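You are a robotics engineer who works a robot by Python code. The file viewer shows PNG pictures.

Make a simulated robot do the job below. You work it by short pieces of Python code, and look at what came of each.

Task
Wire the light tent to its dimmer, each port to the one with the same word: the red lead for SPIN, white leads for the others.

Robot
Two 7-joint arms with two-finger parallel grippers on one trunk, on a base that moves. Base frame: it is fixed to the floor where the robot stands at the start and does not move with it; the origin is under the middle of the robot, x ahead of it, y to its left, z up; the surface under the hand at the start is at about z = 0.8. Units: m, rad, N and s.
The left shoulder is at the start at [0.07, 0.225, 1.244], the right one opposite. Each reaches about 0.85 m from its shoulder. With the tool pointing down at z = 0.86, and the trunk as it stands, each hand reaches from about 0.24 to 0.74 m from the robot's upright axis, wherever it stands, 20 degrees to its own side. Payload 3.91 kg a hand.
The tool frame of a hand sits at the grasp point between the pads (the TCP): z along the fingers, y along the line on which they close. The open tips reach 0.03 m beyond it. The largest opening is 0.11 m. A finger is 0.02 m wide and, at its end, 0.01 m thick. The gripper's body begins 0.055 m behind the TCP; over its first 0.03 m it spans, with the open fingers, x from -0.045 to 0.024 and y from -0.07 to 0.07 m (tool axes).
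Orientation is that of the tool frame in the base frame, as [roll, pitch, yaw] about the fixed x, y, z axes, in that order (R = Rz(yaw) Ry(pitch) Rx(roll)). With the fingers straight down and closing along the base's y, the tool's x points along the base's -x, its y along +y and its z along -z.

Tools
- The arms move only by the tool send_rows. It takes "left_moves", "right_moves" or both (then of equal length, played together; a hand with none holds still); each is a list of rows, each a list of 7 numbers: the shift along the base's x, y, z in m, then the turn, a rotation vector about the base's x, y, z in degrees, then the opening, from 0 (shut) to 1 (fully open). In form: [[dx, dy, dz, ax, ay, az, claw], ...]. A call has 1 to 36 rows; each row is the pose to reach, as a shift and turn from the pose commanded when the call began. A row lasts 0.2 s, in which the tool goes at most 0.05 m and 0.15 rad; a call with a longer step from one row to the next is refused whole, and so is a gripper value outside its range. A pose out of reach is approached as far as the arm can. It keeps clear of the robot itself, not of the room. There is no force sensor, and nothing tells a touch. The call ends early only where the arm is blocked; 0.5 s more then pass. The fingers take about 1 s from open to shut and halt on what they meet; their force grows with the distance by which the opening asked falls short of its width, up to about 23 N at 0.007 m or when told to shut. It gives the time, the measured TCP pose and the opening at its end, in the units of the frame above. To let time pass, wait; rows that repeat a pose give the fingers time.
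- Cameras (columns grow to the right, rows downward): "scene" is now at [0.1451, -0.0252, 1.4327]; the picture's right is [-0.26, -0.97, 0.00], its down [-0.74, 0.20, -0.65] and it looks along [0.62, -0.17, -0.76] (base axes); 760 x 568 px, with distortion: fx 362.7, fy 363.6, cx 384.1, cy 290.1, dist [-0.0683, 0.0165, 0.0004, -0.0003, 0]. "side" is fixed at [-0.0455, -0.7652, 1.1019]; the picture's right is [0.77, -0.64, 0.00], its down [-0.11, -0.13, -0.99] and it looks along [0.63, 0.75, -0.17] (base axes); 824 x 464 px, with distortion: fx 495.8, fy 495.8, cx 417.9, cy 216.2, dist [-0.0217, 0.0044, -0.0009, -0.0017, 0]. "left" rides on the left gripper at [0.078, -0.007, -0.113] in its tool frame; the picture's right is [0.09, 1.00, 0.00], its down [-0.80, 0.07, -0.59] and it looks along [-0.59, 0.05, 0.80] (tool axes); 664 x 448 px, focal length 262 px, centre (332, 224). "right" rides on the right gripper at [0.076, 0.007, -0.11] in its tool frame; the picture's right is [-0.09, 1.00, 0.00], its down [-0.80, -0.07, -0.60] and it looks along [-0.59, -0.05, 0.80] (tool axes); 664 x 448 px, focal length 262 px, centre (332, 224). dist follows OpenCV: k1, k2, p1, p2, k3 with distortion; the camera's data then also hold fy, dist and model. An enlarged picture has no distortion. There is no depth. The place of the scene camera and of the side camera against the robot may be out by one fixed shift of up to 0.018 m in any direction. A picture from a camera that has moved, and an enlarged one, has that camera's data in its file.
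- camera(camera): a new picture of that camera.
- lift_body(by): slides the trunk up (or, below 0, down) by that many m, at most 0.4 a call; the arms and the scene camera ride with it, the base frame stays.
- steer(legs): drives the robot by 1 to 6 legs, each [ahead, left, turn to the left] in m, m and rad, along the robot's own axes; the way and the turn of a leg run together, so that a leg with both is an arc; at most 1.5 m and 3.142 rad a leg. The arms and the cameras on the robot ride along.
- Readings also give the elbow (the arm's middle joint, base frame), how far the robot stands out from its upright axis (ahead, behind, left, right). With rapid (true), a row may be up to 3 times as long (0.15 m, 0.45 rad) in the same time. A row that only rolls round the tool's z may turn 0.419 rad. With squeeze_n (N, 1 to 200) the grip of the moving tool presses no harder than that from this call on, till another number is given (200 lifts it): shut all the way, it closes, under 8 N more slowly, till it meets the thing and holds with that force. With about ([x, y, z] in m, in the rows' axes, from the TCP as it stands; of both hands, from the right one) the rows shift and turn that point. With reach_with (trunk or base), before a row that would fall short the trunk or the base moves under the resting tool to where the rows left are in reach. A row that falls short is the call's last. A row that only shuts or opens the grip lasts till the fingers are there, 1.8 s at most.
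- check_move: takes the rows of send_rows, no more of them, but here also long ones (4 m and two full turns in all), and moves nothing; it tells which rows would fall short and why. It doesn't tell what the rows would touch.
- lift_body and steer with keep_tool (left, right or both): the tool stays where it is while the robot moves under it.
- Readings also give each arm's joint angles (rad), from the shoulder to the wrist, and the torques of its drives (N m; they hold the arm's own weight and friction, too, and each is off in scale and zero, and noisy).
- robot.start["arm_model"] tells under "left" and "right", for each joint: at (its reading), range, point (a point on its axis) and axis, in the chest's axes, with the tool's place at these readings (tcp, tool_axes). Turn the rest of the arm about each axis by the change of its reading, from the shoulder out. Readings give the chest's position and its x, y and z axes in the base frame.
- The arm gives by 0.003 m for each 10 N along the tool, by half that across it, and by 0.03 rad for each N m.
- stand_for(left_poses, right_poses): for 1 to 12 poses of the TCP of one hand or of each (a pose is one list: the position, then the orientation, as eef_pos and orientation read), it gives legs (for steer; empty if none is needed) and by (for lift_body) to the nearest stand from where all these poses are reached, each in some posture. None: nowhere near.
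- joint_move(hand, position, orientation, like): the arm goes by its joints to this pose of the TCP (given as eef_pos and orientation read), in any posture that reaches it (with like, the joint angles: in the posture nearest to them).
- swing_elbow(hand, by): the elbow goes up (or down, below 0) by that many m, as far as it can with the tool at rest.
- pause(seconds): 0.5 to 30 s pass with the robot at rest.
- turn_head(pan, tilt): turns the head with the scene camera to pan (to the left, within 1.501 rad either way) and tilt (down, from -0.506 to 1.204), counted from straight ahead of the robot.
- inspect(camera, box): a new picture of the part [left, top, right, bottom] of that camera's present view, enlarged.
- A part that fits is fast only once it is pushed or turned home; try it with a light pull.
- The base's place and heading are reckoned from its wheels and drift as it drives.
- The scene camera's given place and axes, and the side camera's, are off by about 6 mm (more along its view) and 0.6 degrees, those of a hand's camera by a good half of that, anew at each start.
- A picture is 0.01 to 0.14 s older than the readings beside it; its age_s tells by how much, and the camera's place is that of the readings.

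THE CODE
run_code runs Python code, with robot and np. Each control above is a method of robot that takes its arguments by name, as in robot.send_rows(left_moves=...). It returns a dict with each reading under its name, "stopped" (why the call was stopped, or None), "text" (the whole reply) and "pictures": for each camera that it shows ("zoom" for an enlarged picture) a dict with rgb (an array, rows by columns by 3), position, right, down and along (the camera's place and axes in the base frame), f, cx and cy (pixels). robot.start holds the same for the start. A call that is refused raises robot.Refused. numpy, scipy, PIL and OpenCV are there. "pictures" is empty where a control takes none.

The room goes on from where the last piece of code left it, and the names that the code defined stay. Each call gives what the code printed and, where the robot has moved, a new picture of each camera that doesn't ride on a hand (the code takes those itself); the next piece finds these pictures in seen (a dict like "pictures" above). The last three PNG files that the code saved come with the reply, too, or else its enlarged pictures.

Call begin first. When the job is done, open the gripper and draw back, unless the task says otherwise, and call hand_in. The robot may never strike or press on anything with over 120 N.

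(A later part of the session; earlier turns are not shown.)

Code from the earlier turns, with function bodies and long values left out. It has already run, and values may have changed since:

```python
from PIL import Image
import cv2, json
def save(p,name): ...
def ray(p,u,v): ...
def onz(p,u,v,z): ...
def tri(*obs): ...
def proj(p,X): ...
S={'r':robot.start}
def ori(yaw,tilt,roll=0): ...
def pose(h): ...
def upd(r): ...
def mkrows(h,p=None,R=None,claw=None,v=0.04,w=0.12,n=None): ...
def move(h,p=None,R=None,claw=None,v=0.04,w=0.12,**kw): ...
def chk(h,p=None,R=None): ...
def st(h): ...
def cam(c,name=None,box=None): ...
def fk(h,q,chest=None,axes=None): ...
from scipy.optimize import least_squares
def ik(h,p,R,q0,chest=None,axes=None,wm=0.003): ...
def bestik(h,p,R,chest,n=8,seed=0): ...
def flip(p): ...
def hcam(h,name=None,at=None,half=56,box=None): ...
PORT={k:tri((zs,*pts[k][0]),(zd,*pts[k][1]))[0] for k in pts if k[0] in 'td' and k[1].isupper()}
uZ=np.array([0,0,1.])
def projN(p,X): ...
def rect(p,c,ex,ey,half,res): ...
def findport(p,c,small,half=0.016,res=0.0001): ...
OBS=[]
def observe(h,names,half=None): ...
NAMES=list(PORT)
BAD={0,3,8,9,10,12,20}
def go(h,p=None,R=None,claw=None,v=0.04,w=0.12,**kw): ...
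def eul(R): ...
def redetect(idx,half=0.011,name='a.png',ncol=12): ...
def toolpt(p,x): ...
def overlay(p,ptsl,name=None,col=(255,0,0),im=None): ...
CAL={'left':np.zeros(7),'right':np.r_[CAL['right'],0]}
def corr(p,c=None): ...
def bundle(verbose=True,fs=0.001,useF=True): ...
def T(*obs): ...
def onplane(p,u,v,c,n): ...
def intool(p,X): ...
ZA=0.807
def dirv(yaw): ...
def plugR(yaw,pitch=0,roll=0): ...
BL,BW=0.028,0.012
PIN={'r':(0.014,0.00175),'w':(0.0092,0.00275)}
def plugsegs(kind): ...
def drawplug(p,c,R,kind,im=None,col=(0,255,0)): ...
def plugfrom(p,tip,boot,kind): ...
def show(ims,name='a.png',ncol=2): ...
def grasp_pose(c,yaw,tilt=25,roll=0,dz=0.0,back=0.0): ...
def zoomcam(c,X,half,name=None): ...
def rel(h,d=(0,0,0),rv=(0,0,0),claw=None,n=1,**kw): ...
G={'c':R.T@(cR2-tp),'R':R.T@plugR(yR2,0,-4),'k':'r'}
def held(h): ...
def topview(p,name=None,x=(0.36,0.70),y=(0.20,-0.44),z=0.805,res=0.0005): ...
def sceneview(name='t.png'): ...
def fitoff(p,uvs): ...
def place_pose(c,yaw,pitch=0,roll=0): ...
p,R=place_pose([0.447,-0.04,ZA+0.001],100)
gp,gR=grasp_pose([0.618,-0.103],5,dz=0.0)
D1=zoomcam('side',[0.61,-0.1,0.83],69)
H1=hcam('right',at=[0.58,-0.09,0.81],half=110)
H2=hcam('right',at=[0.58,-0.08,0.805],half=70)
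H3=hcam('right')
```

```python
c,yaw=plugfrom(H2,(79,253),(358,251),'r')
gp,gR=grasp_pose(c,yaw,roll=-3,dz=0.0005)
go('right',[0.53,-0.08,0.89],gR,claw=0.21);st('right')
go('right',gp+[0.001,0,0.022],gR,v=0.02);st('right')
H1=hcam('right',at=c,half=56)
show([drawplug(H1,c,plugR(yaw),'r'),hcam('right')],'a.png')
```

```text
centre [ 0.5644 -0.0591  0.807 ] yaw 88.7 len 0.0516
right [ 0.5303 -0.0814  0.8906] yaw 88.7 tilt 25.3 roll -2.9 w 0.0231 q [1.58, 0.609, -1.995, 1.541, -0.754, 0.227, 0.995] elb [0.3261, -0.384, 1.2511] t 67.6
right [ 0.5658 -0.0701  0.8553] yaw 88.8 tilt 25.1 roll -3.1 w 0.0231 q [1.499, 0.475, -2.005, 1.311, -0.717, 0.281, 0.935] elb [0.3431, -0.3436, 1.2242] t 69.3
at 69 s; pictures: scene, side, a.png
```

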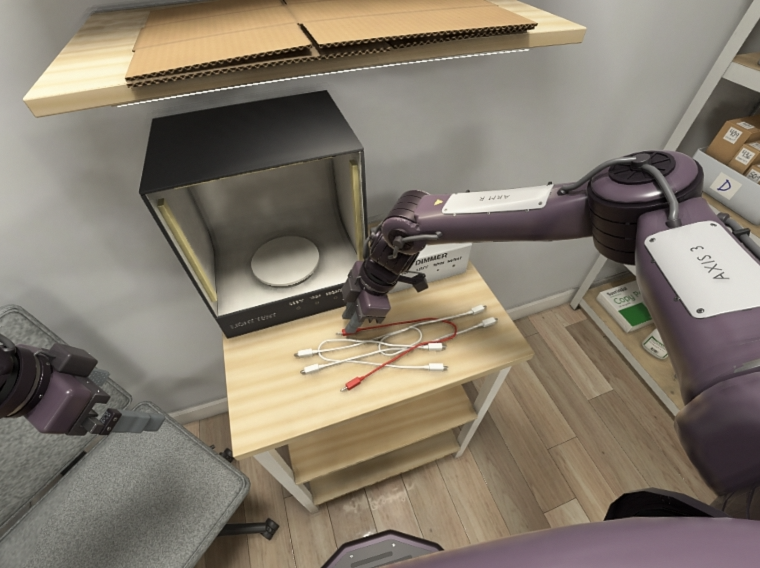

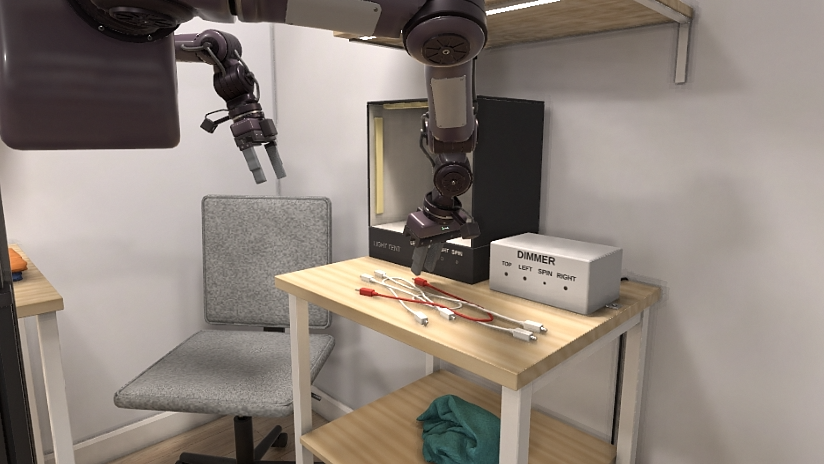

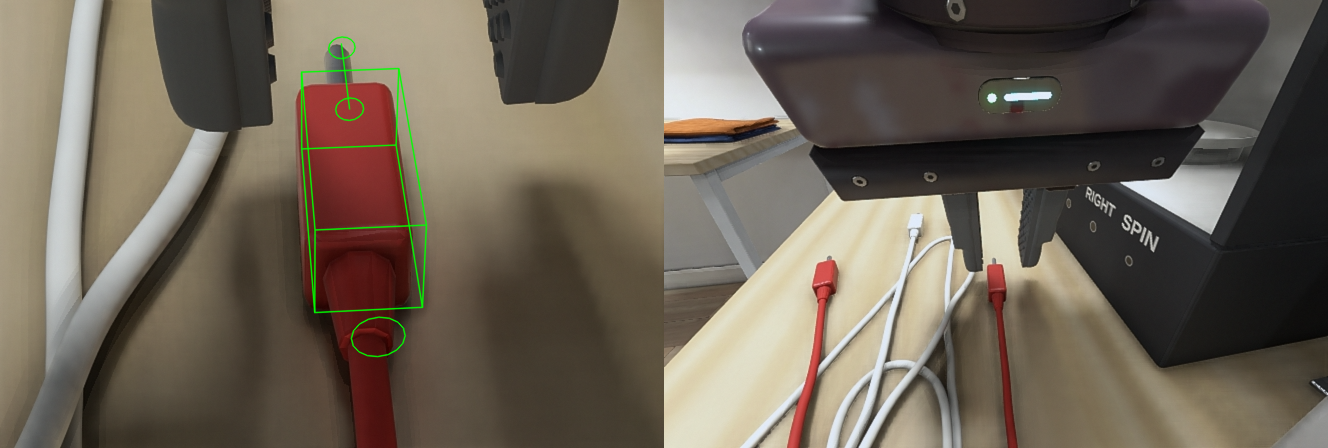

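```python
c,yaw=plugfrom(H1,(339,50),(366,342),'r')
gp,gR=grasp_pose(c,yaw,roll=-3,dz=0.0005)
go('right',gp+[0.0025,0,0],gR,v=0.005);st('right');print(gp)
H1=hcam('right',at=c,half=56);im0=drawplug(H1,c,plugR(yaw),'r')
show([im0],'a.png',1)
```

```text
centre [ 0.5635 -0.0602  0.807 ] yaw 87.6 len 0.0509
right [ 0.5628 -0.0726  0.8356] yaw 87.9 tilt 24.9 roll -3.0 w 0.0231 q [1.456, 0.469, -2.009, 1.285, -0.691, 0.264, 0.93] elb [0.3426, -0.3451, 1.2156] t 70.6
[ 0.5616 -0.0728  0.8344]
at 71 s; pictures: scene, side, a.png
```

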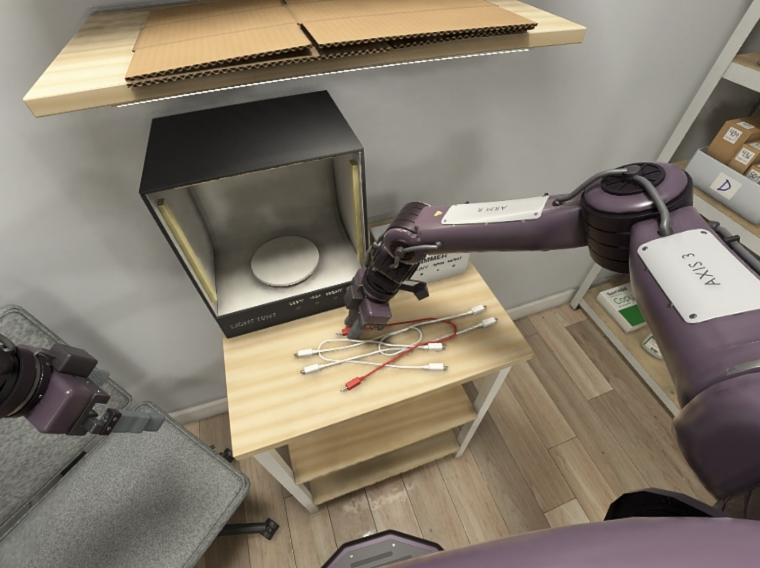

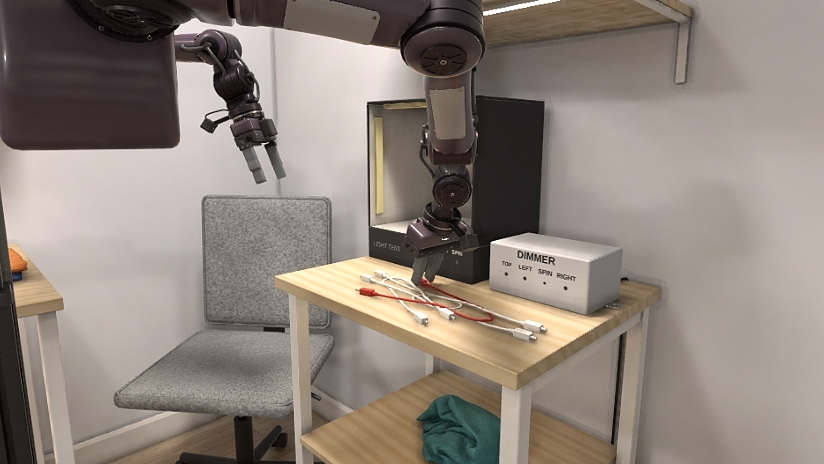

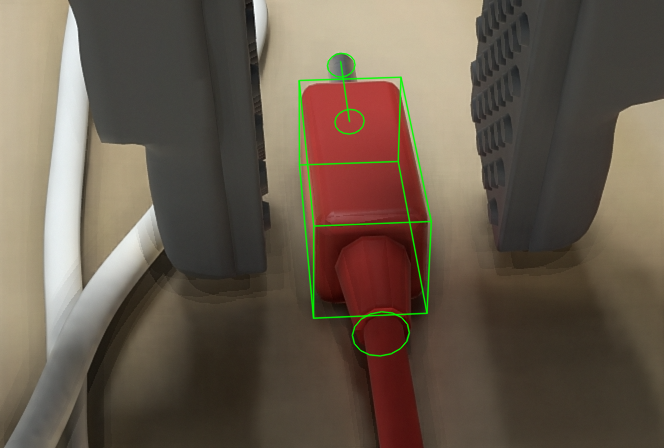

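```python
def setG(h,c,yaw,kind,roll=0,pitch=0):
    global G
    tp,R=pose(h);ct=R.T@(c-tp);ct[1]=0
    a=R.T@plugR(yaw,pitch)[:,0];a[1]=0;a/=np.linalg.norm(a);y=np.array([0,1.,0])
    G={'c':ct,'R':np.c_[a,y,np.cross(a,y)],'k':kind};print(G)
rel('right',(0,0,-0.001));rel('right',claw=0);rel('right',n=2);st('right')
setG('right',c,yaw,'r')
rel('right',(0,0,0.02),n=3);st('right')
H2=hcam('right',at=held('right')[0],half=56);D1=zoomcam('side',c+[0,0,0.015],69)
show([drawplug(H2,*held('right'),'r'),D1],'a.png')
```

```text
right [ 0.5632 -0.0727  0.835 ] yaw 87.5 tilt 24.8 roll -2.9 w 0.0112 q [1.456, 0.469, -2.007, 1.286, -0.693, 0.258, 0.935] elb [0.3436, -0.3445, 1.2128] t 72.6
{'c': array([0.0003, 0.    , 0.0306]), 'R': array([[-0.9083,  0.    , -0.4183],
       [ 0.    ,  1.    ,  0.    ],
       [ 0.4183,  0.    , -0.9083]]), 'k': 'r'}
right [ 0.5632 -0.0734  0.8542] yaw 87.5 tilt 24.9 roll -2.9 w 0.0122 q [1.489, 0.492, -1.99, 1.328, -0.726, 0.257, 0.948] elb [0.3401, -0.3497, 1.2234] t 73.5
at 74 s; pictures: scene, side, a.png
```

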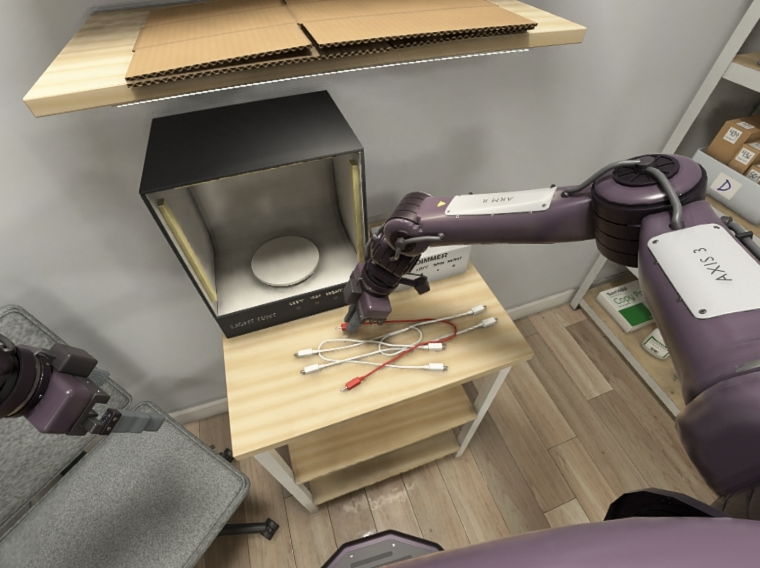

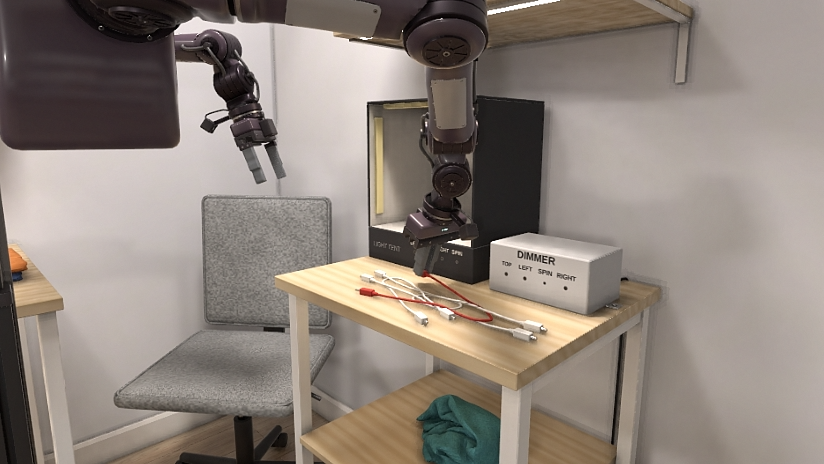

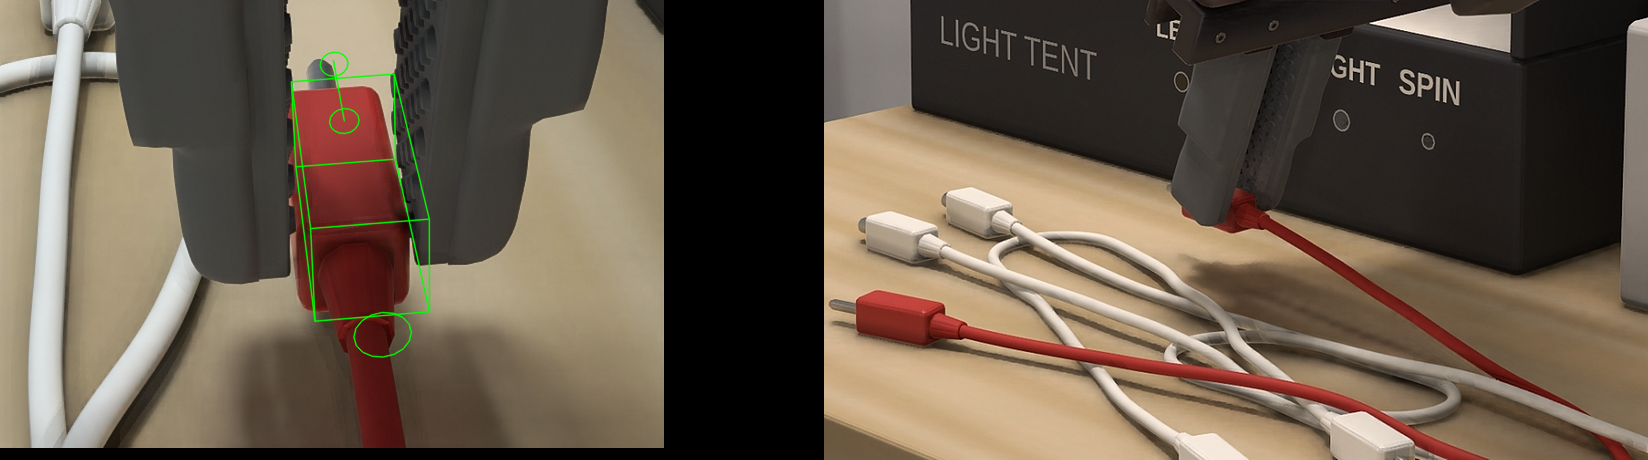

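```python
def carry(h,c,yaw,pitch=0,roll=0,v=0.012,w=0.08):
    p,R=place_pose(c,yaw,pitch,roll);return go(h,p,R,v=v,w=w)
carry('right',[0.572,-0.12,0.828],70)
carry('right',[0.588,-0.18,0.832],45);st('right')
H2=hcam('right');sceneview('a.png');D=cam('side',None,[330,210,630,380]);show([H2,D],'b.png')
```

```text
right [ 0.5775 -0.1874  0.8596] yaw 44.9 tilt 24.6 roll -0.0 w 0.011 q [1.438, 0.792, -1.897, 1.496, -0.714, -0.026, 1.473] elb [0.2927, -0.4244, 1.2244] t 76.6
at 77 s; pictures: scene, side, a.png, b.png
```

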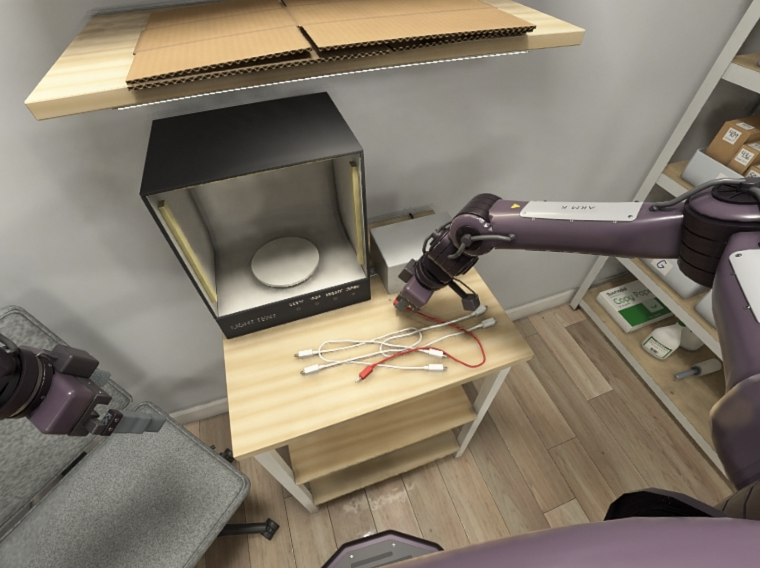

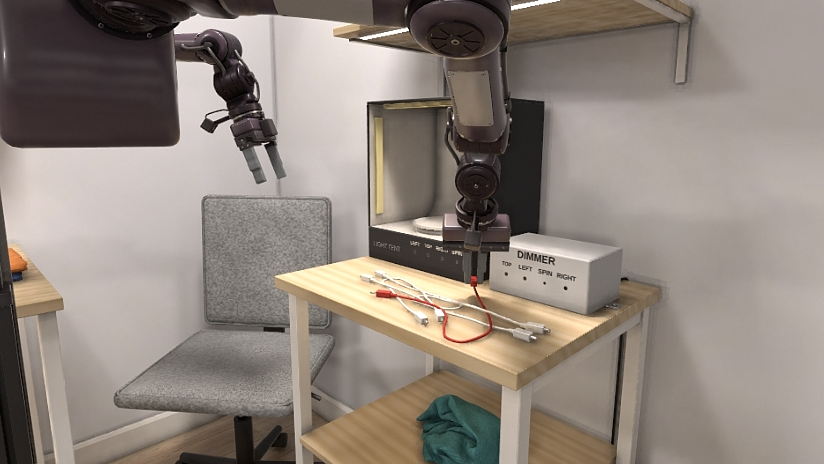

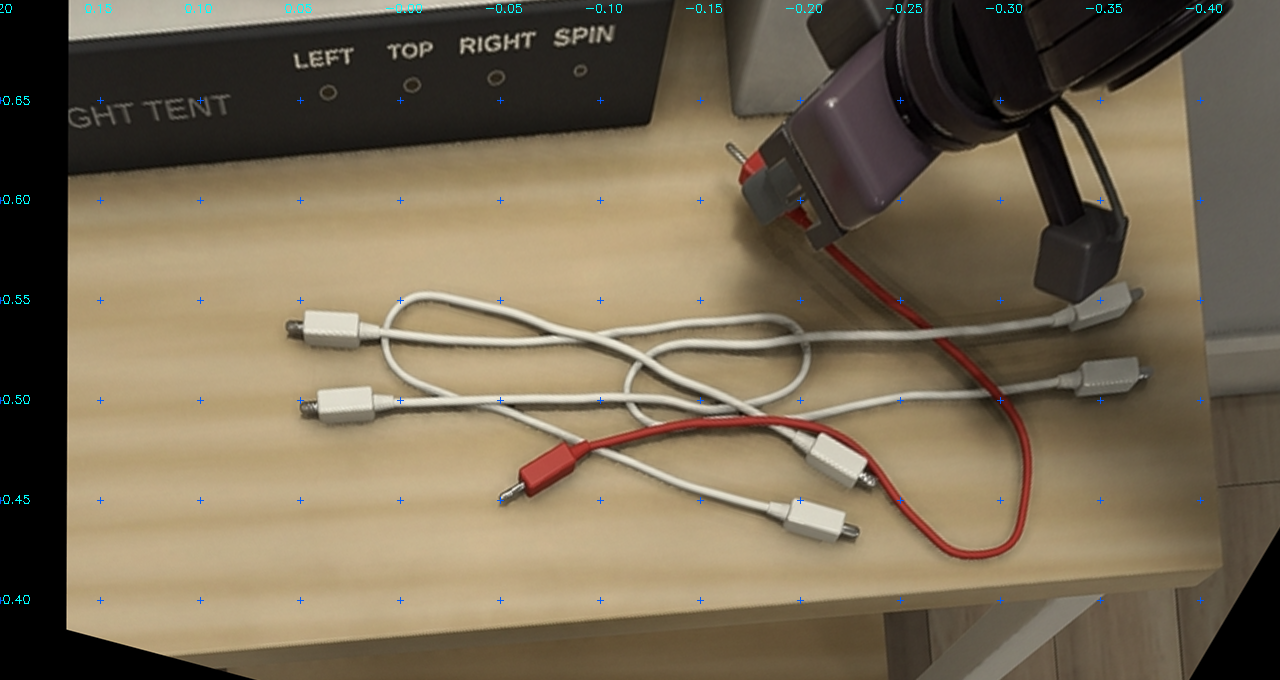

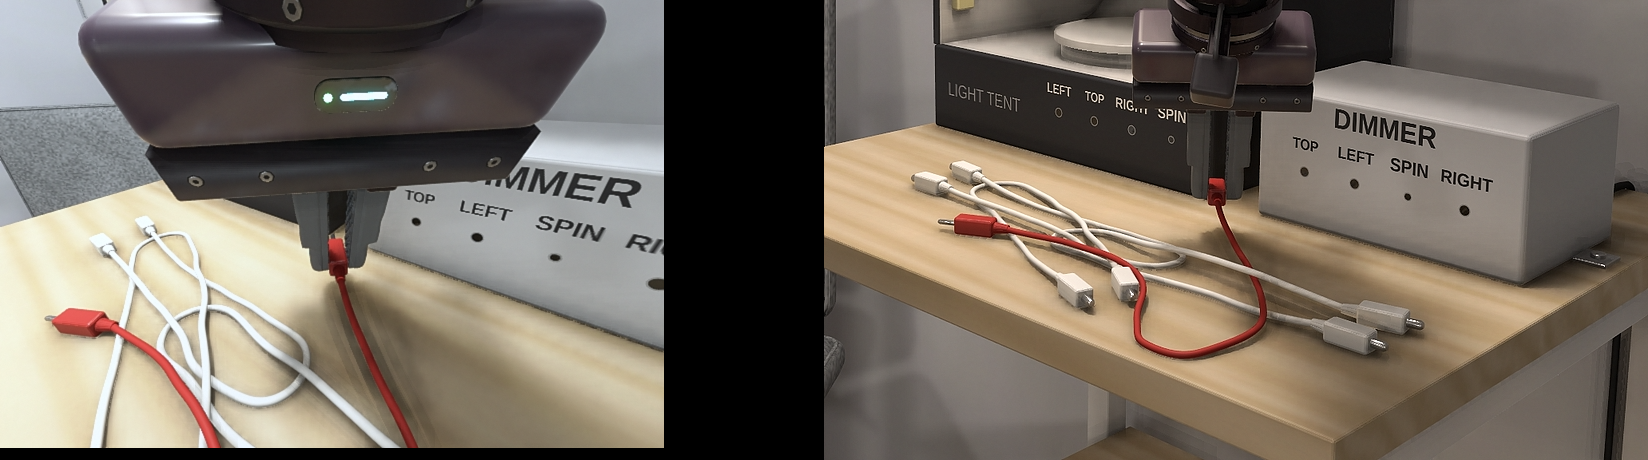

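```python
FY=4.8;nF=dirv(FY);lF=np.array([-nF[1],nF[0],0])
def preport(k,gap): return PORT[k]-nF*(BL/2+PIN[G['k']][0]+gap)
carry('right',[0.605,-0.24,0.838],20)
carry('right',preport('dSPIN',0.012),FY);st('right')
H1=hcam('right',at=PORT['dSPIN']-nF*0.02,half=56);D1=zoomcam('side',PORT['dSPIN']-nF*0.015,69)
show([drawplug(H1,*held('right'),'r'),D1],'b.png');sceneview('a.png');
```

```text
right [ 0.6006 -0.2901  0.8701] yaw 5.1 tilt 24.8 roll 0.2 w 0.011 q [1.401, 0.913, -1.803, 1.485, -0.799, -0.262, 1.988] elb [0.2658, -0.4516, 1.22] t 80.6
at 81 s; pictures: scene, side, b.png, a.png
```

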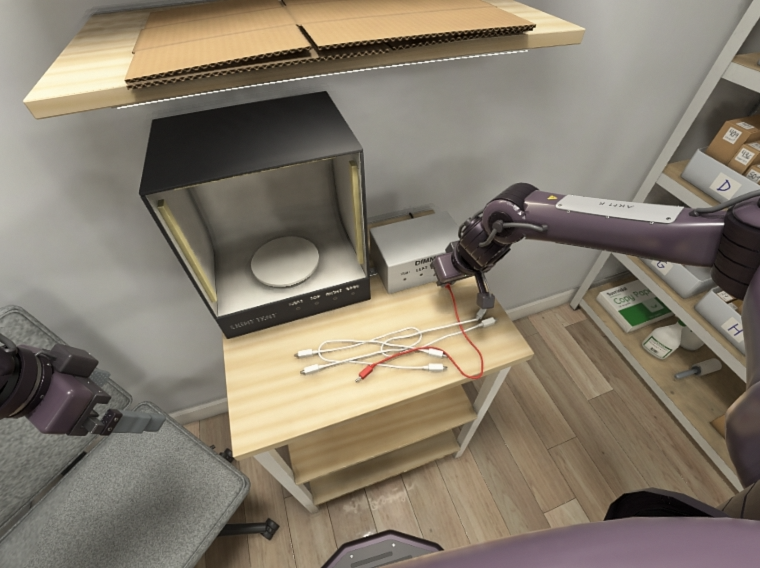

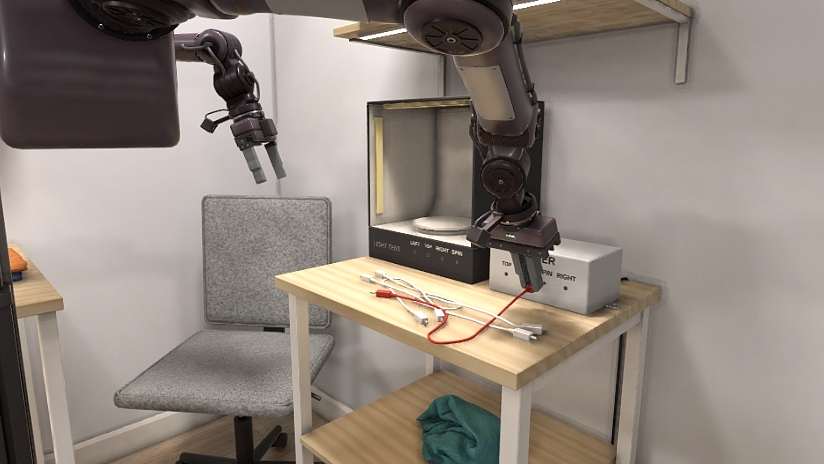

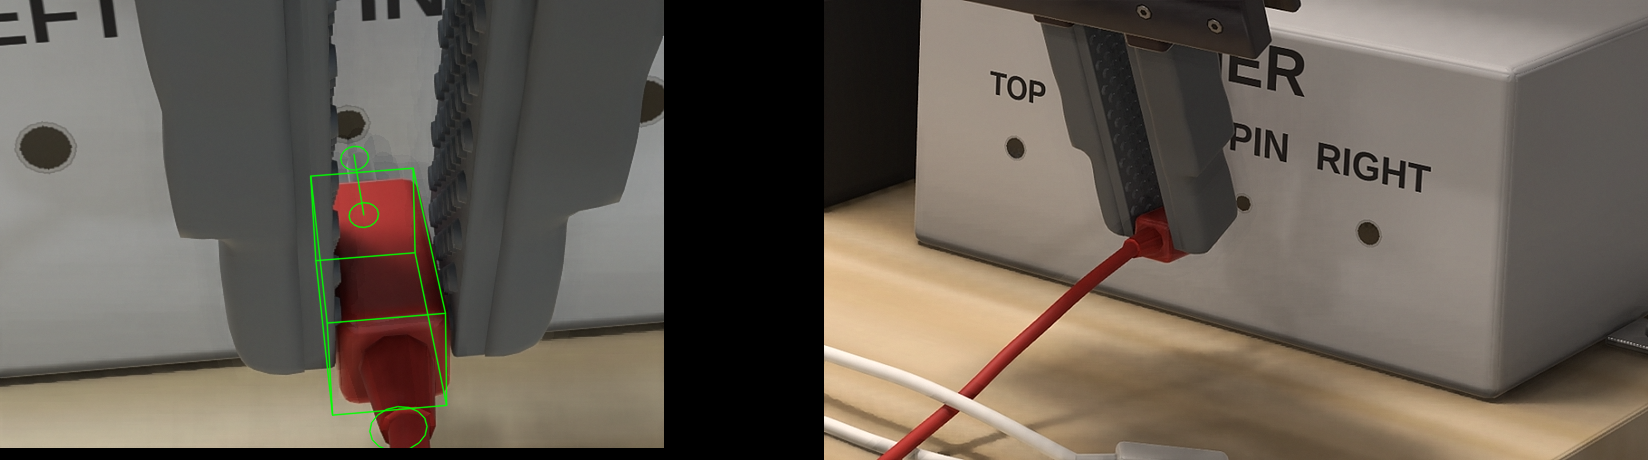

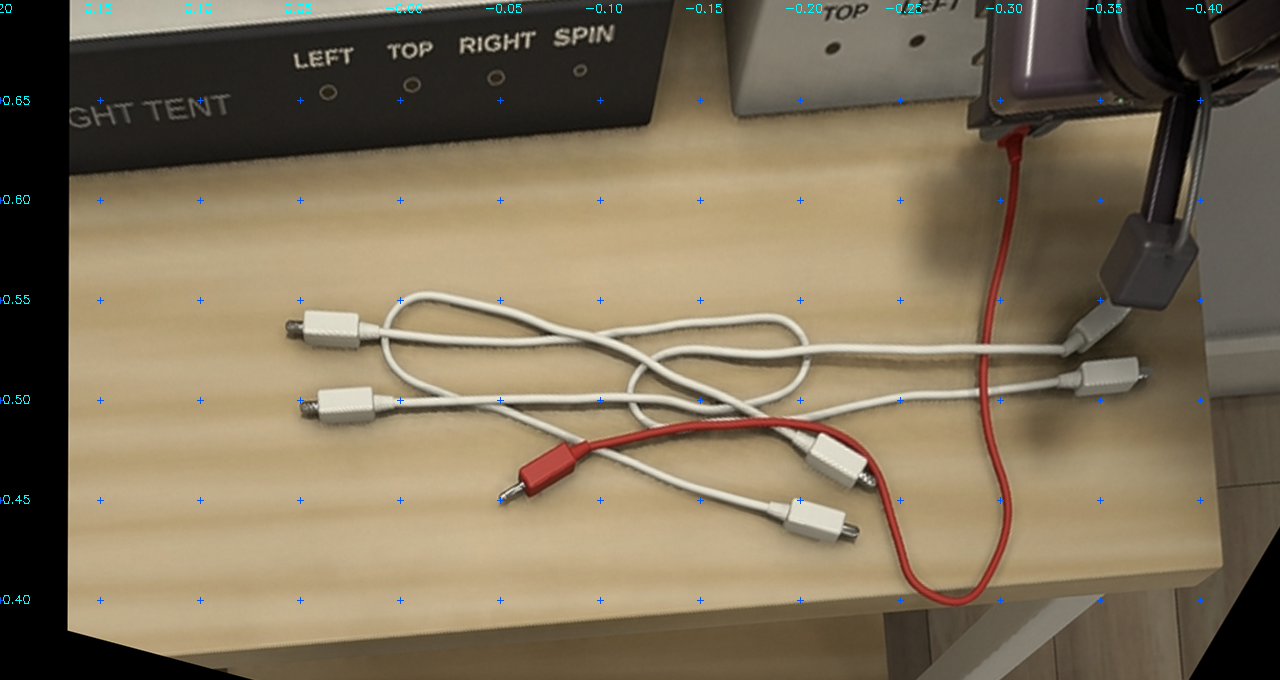

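```python
go('left',[0.46,0.12,0.96],ori(-70,25));st('left')
go('left',[0.52,-0.05,0.92],ori(-72,30));st('left')
L0=hcam('left');L1=hcam('left',at=PORT['dSPIN']-nF*0.02,half=56)
show([L0,L1],'a.png')
im=observe('left',NAMES);Image.fromarray(im).save('b.png')
```

```text
left [0.4567 0.1196 0.9625] yaw -70.2 tilt 25.1 roll -0.0 w 0.1099 q [1.878, 0.894, -2.122, 2.035, -0.775, 0.086, 1.466] elb [0.2659, 0.4465, 1.305] t 82.3
left [ 0.5232 -0.0516  0.9138] yaw -71.8 tilt 30.0 roll 0.0 w 0.1099 q [1.609, 0.349, -2.0, 1.562, -0.627, 0.049, 1.555] elb [0.3581, 0.3099, 1.2602] t 84.3
at 84 s; pictures: scene, side, a.png, b.png
```

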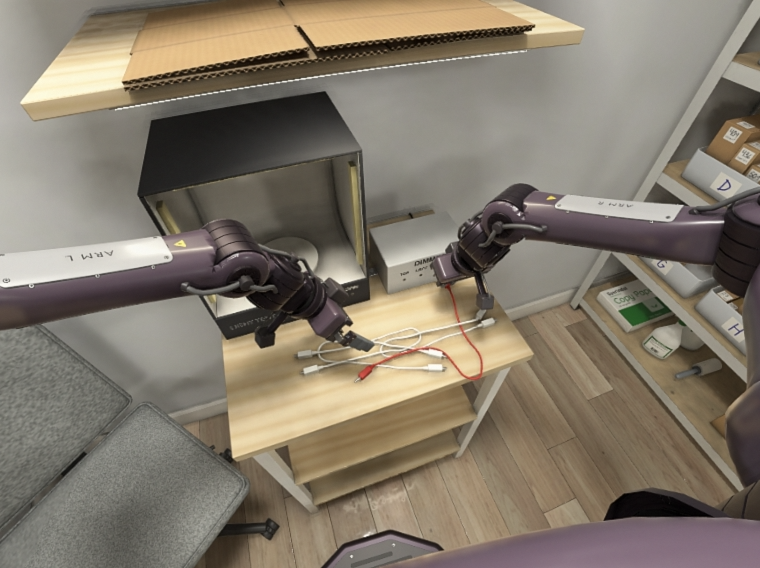

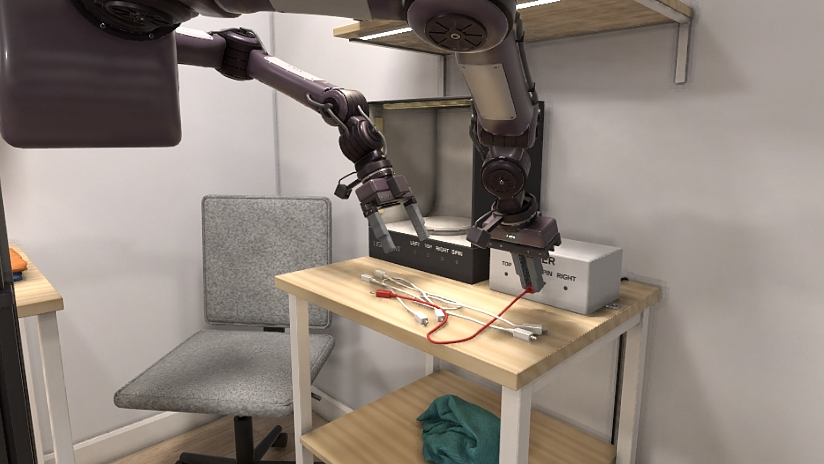

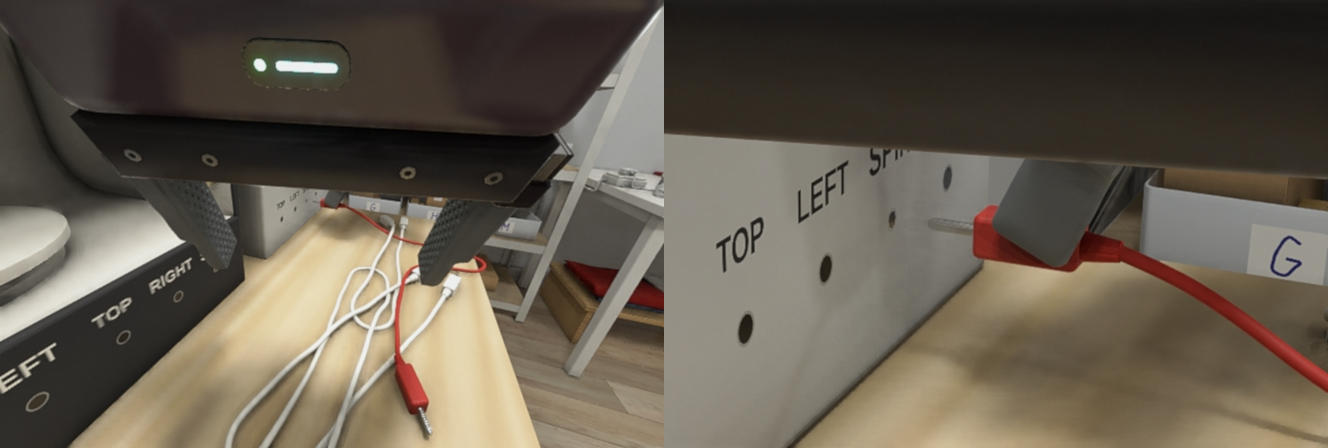

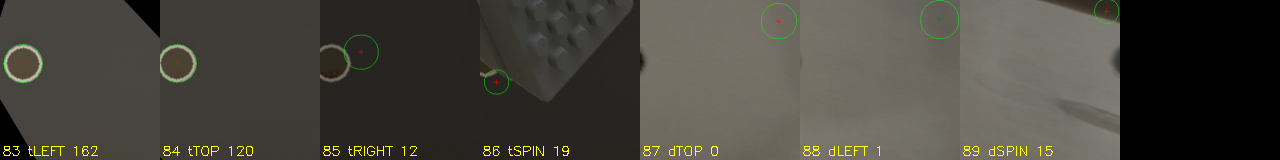

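```python
for i in range(83,90): BAD.add(i)
def resect(obs,c0):
    def f(c):
        res=[]
        for p,uv,X in obs:
            oo,d=ray(corr(p,c),*uv);e=X-oo;res+=list((e-d*(e@d))/0.0002)
        return np.r_[res,(c-c0)/np.array([0.005]*3+[0.005]*3+[0.002])]
    s=least_squares(f,c0,x_scale=0.001);print(s.x,np.abs(s.fun[:-7]).max()*0.2);return s.x
obs=[(OBS[i]['p'],OBS[i]['uv'],PORT[OBS[i]['k']]) for i in(83,84)]+[(L1,(745-664,327),PORT['dTOP']),(L1,(825.5-664,268),PORT['dLEFT']),(L1,(892-664,218.5),PORT['dSPIN']),(L1,(947.5-664,178),PORT['dRIGHT'])]
CAL['left']=resect(obs,np.zeros(7))
def crop(p,cu,cv_,hw=80,hh=55,k=4,marks=(),enh=True,im=None):
    u0=int(round(cu))-hw;v0=int(round(cv_))-hh
    src=np.asarray(p['rgb'] if im is None else im).astype(np.uint8)
    M=np.array([[k,0,-u0*k],[0,k,-v0*k]],float)
    out=cv2.warpAffine(src,M,(2*hw*k,2*hh*k),flags=cv2.INTER_CUBIC)
    if enh:
        lab=cv2.cvtColor(out,cv2.COLOR_RGB2LAB);lab[...,0]=cv2.createCLAHE(3.0,(3,3)).apply(lab[...,0]);out=cv2.cvtColor(lab,cv2.COLOR_LAB2RGB)
    for u in range((u0//10+1)*10,u0+2*hw,10):
        cv2.line(out,((u-u0)*k,0),((u-u0)*k,6),(0,255,255),1)
        if u%20==0: cv2.putText(out,str(u),((u-u0)*k-12,18),0,0.38,(0,255,255),1)
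    for v in range((v0//10+1)*10,v0+2*hh,10):
        cv2.line(out,(0,(v-v0)*k),(6,(v-v0)*k),(0,255,255),1)
        if v%20==0: cv2.putText(out,str(v),(8,(v-v0)*k+4),0,0.38,(0,255,255),1)
    for (u,v),col in marks: cv2.drawMarker(out,(int(round((u-u0)*k)),int(round((v-v0)*k))),col,0,11)
    print('crop origin',u0,v0,'k',k)
    return out
def tipof():
    c,R=held('right');return c+R[:,0]*(BL/2+PIN[G['k']][0])
def look(k,name='a.png',hw=82,hh=55):
    global HR,HL
    HR=hcam('right',at=PORT[k]-nF*0.012,half=56);HL=hcam('left',at=PORT[k]-nF*0.012,half=56)
    ims=[]
    for p in(HR,HL):
        q=corr(p);a=proj(q,PORT[k]);b=proj(q,tipof());m=proj(q,PORT[k]-nF*0.014)
        print('port',a,'tip',b)
        ims.append(crop(p,*m,hw=hw,hh=hh,marks=[(a,(0,255,0)),(b,(255,255,0))]))
    show(ims,name)
look('dSPIN')
```

```text
[ 0.001   0.0005  0.001  -0.008  -0.006   0.0046  0.0003] 0.17681387942147797
port [348.5136 155.1524] tip [371.0592 195.9797]
crop origin 275 156 k 4
port [257.8131 221.6875] tip [296.8294 226.2247]
crop origin 226 174 k 4
at 84 s; pictures: a.png
```

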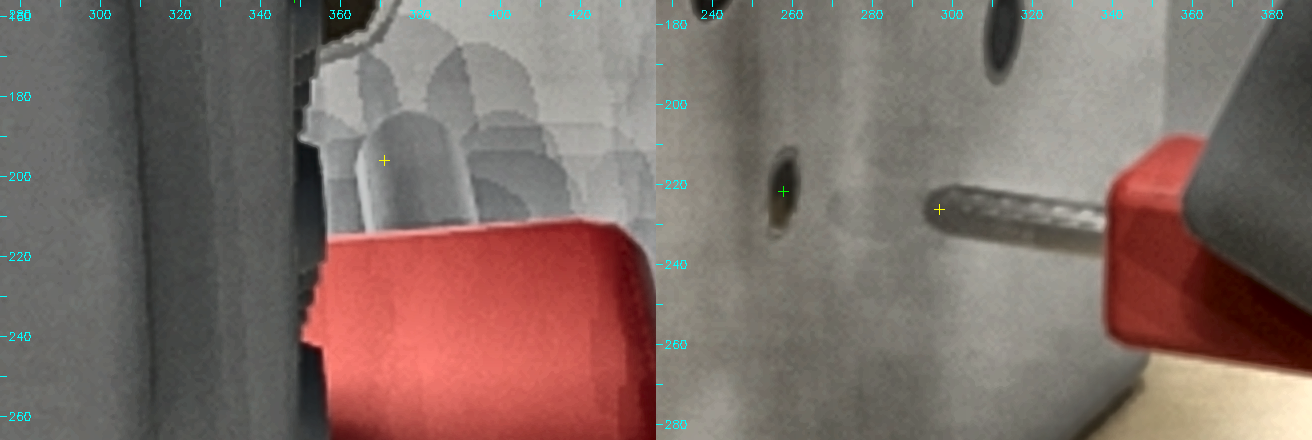

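```python
def look(k,name='a.png',hw=82,hh=60,new=True):
    global HR,HL
    if new: HR=hcam('right',at=PORT[k]-nF*0.012,half=56);HL=hcam('left',at=PORT[k]-nF*0.012,half=56)
    ims=[]
    for p in(HR,HL):
        q=corr(p);a=proj(q,PORT[k]);b=proj(q,tipof());m=(a+b)/2
        print('port',a.round(1),'tip',b.round(1))
        ims.append(crop(p,*m,hw=hw,hh=hh,marks=[(a,(0,255,0)),(b,(255,255,0))]))
    show(ims,name)
def anchored(p,k,uv):
    q=corr(p);o,d=ray(q,*uv);e=PORT[k]-o;q['position']=o+(e-d*(e@d));return q
def offset(k,portR,tipR,portL,tipL,kR=None,kL=None):
    X,res=tri((anchored(HR,kR or k,portR),*tipR),(anchored(HL,kL or k,portL),*tipL));e=X-PORT[k]
    print('tip - port: along %.2f left %.2f up %.2f mm; res'%(e@nF*1e3,e@lF*1e3,e[2]*1e3),res);return e
look('dSPIN',new=False)
```

```text
port [348.5 155.2] tip [371.1 196. ]
crop origin 278 116 k 4
port [257.8 221.7] tip [296.8 226.2]
crop origin 195 164 k 4
at 84 s; pictures: a.png
```

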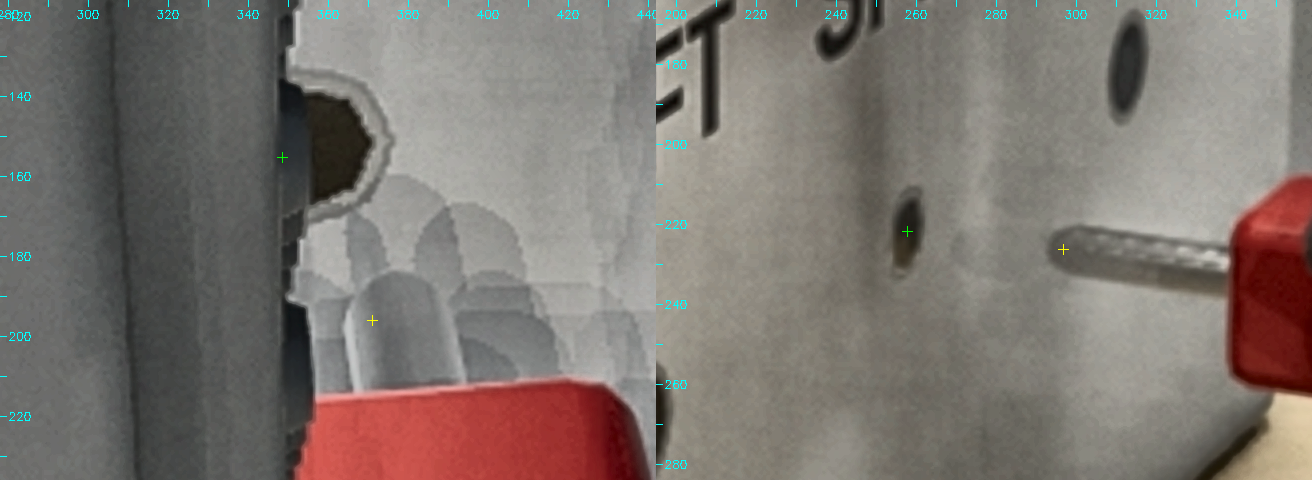

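```python
e=offset('dSPIN',(355.5,152),(377,191),(257.7,222),(294,225.8))
def pinpitch(k,portL,uv1,uv2,e):
    q=anchored(HL,k,portL);X=PORT[k]+e
    P=[]
    for uv in(uv1,uv2):
        o,d=ray(q,*uv);P.append(o+d*((X-o)@lF)/(d@lF))
    d=P[0]-P[1];print('pitch %.1f deg'%np.degrees(np.arctan2(d[2],d@nF)))
pinpitch('dSPIN',(257.7,222),(300,226.3),(338,231),e)
c,R=held('right');print(np.degrees(np.arcsin(R[2,0])),np.degrees(np.arctan2(R[1,0],R[0,0])),(tipof()-PORT['dSPIN'])@np.c_[nF,lF,uZ]*1000)
```

```text
tip - port: along -9.37 left -1.98 up -0.41 mm; res [0.0001, 0.0001]
pitch -1.3 deg
0.1423681686321305 4.407867152863566 [-10.0216  -2.0845  -0.4314]
at 84 s; pictures: none, as the robot has not moved
```

```python
def nudge(a,l=0,u=0,n=2,**kw): return rel('right',(nF*a+lF*l+uZ*u)/1000,n=n,**kw)
nudge(6.4,2.0,0.4);st('right')
look('dSPIN')
```

```text
right [ 0.6061 -0.2872  0.8684] yaw 4.5 tilt 24.7 roll 0.3 w 0.011 q [1.421, 0.887, -1.827, 1.466, -0.796, -0.255, 2.011] elb [0.2692, -0.4429, 1.2217] t 85.0
port [344.5 148.3] tip [337.1 174.5]
crop origin 259 101 k 4
port [257.7 222.7] tip [271.8 230.6]
crop origin 183 167 k 4
at 85 s; pictures: scene, side, a.png
```

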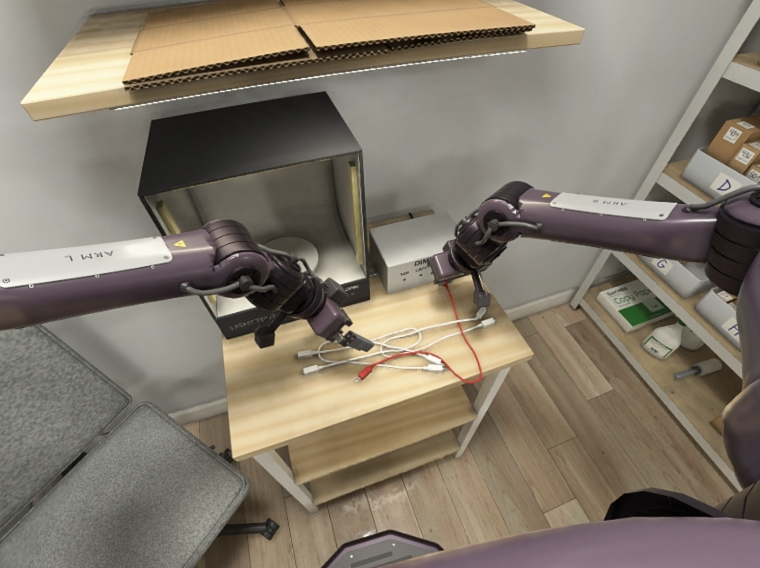

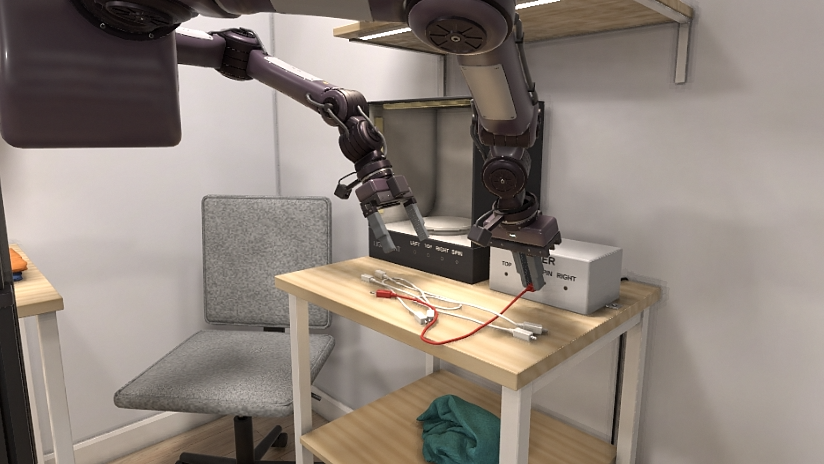

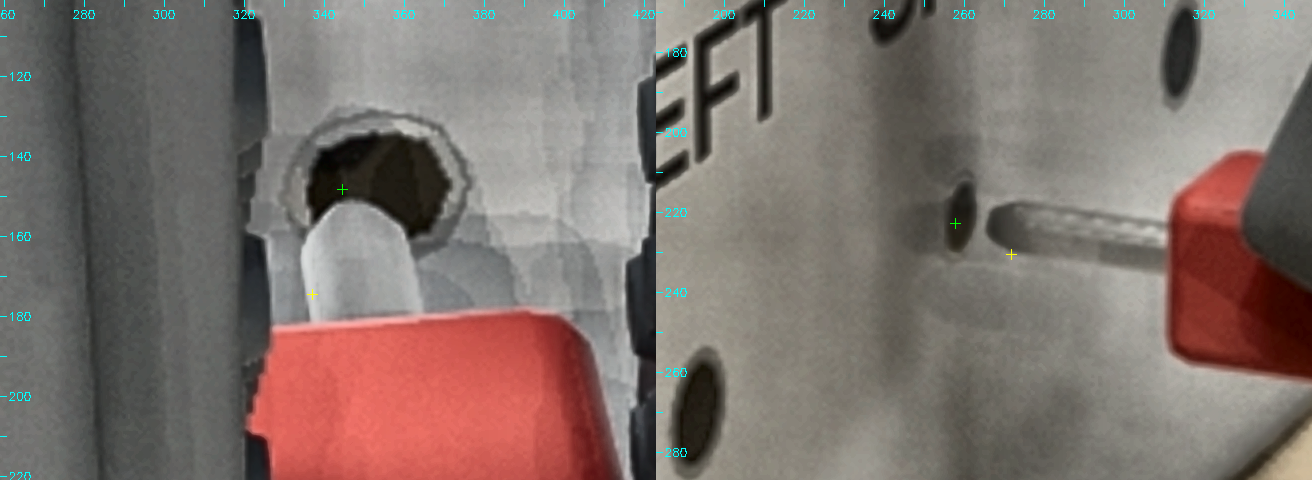

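```python
e=offset('dSPIN',(353.5,147.5),(346.8,157.5),(259,221),(266.7,223))
a,l,u=e@np.c_[nF,lF,uZ]*1000
nudge(0,-l,-u,n=1);look('dSPIN')
```

```text
tip - port: along -2.60 left 1.10 up 0.17 mm; res [0.0, 0.0]
port [347.1 149.4] tip [350.4 163.2]
crop origin 267 96 k 4
port [256.  223.7] tip [271.1 224.2]
crop origin 182 164 k 4
at 85 s; pictures: scene, side, a.png
```

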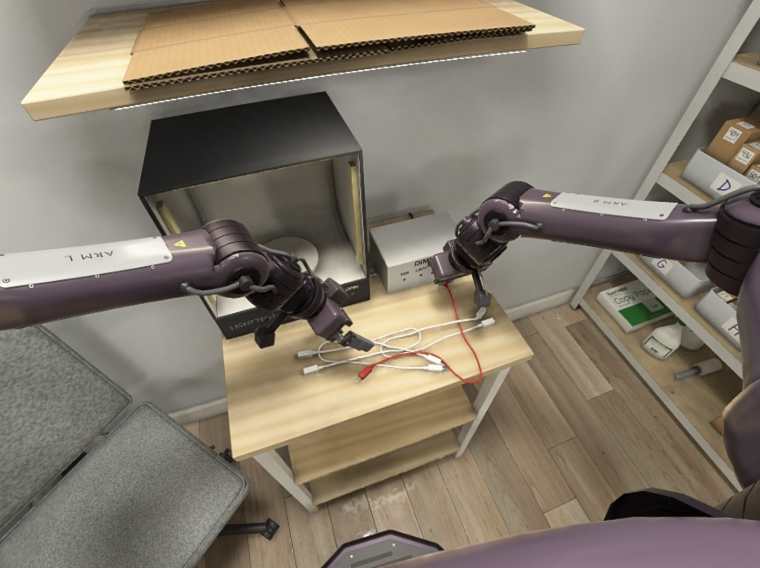

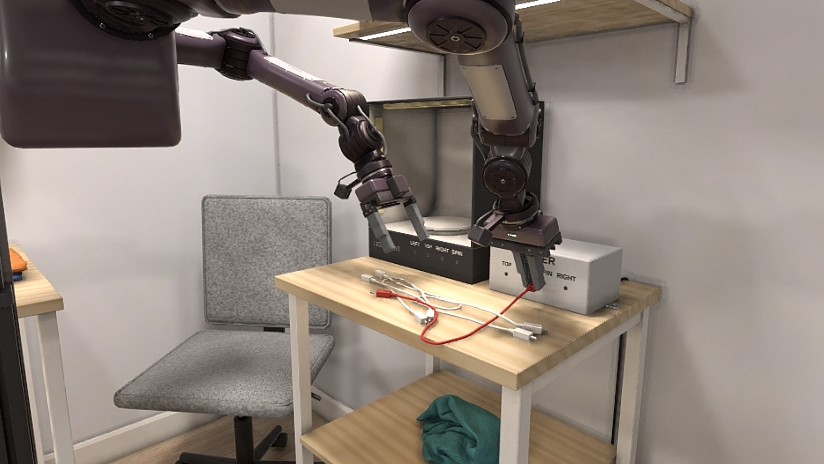

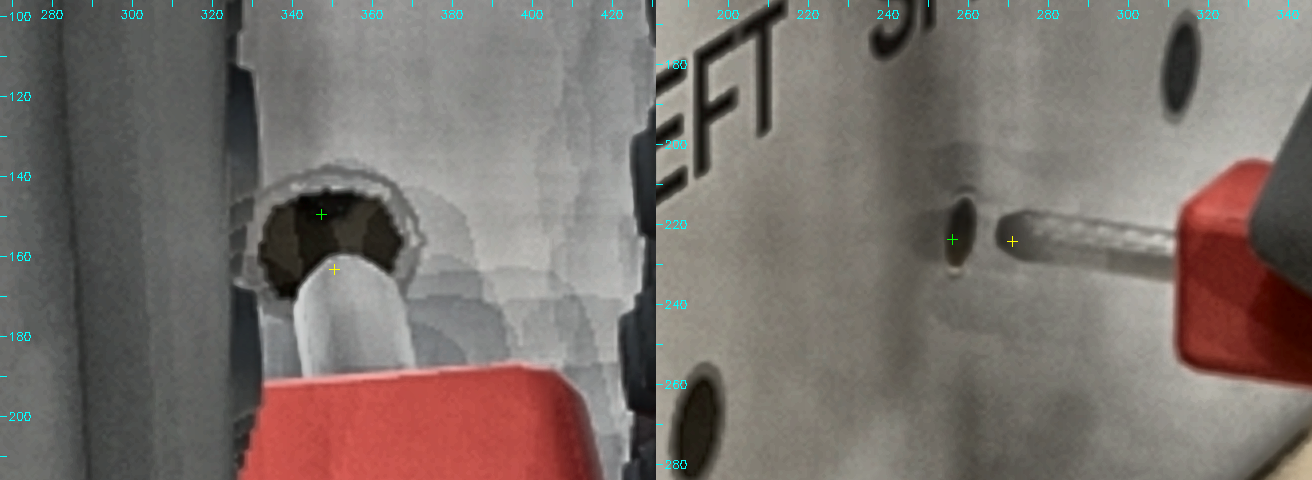

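```python
e=offset('dSPIN',(349.5,156.5),(353.5,166),(258.5,222),(267.7,222.2))
a,l,u=e@np.c_[nF,lF,uZ]*1000
T0=np.array(S['r']['right_joint torques'])
nudge(-a+5,-l,-u,n=4);st('right');print(np.array(S['r']['right_joint torques'])-T0);look('dSPIN')
```

```text
tip - port: along -2.47 left -0.30 up 0.14 mm; res [0.0001, 0.0001]
right [ 0.6133 -0.2872  0.8709] yaw 4.5 tilt 24.8 roll 0.2 w 0.011 q [1.415, 0.867, -1.822, 1.429, -0.792, -0.241, 2.0] elb [0.276, -0.4381, 1.2219] t 86.6
[ 0.37 -0.14 -0.13 -0.36  0.2  -0.13  0.02]
port [350.1 144.4] tip [342.5 123.2]
crop origin 264 74 k 4
port [253.1 223.3] tip [242.4 217. ]
crop origin 166 160 k 4
at 87 s; pictures: scene, side, a.png
```

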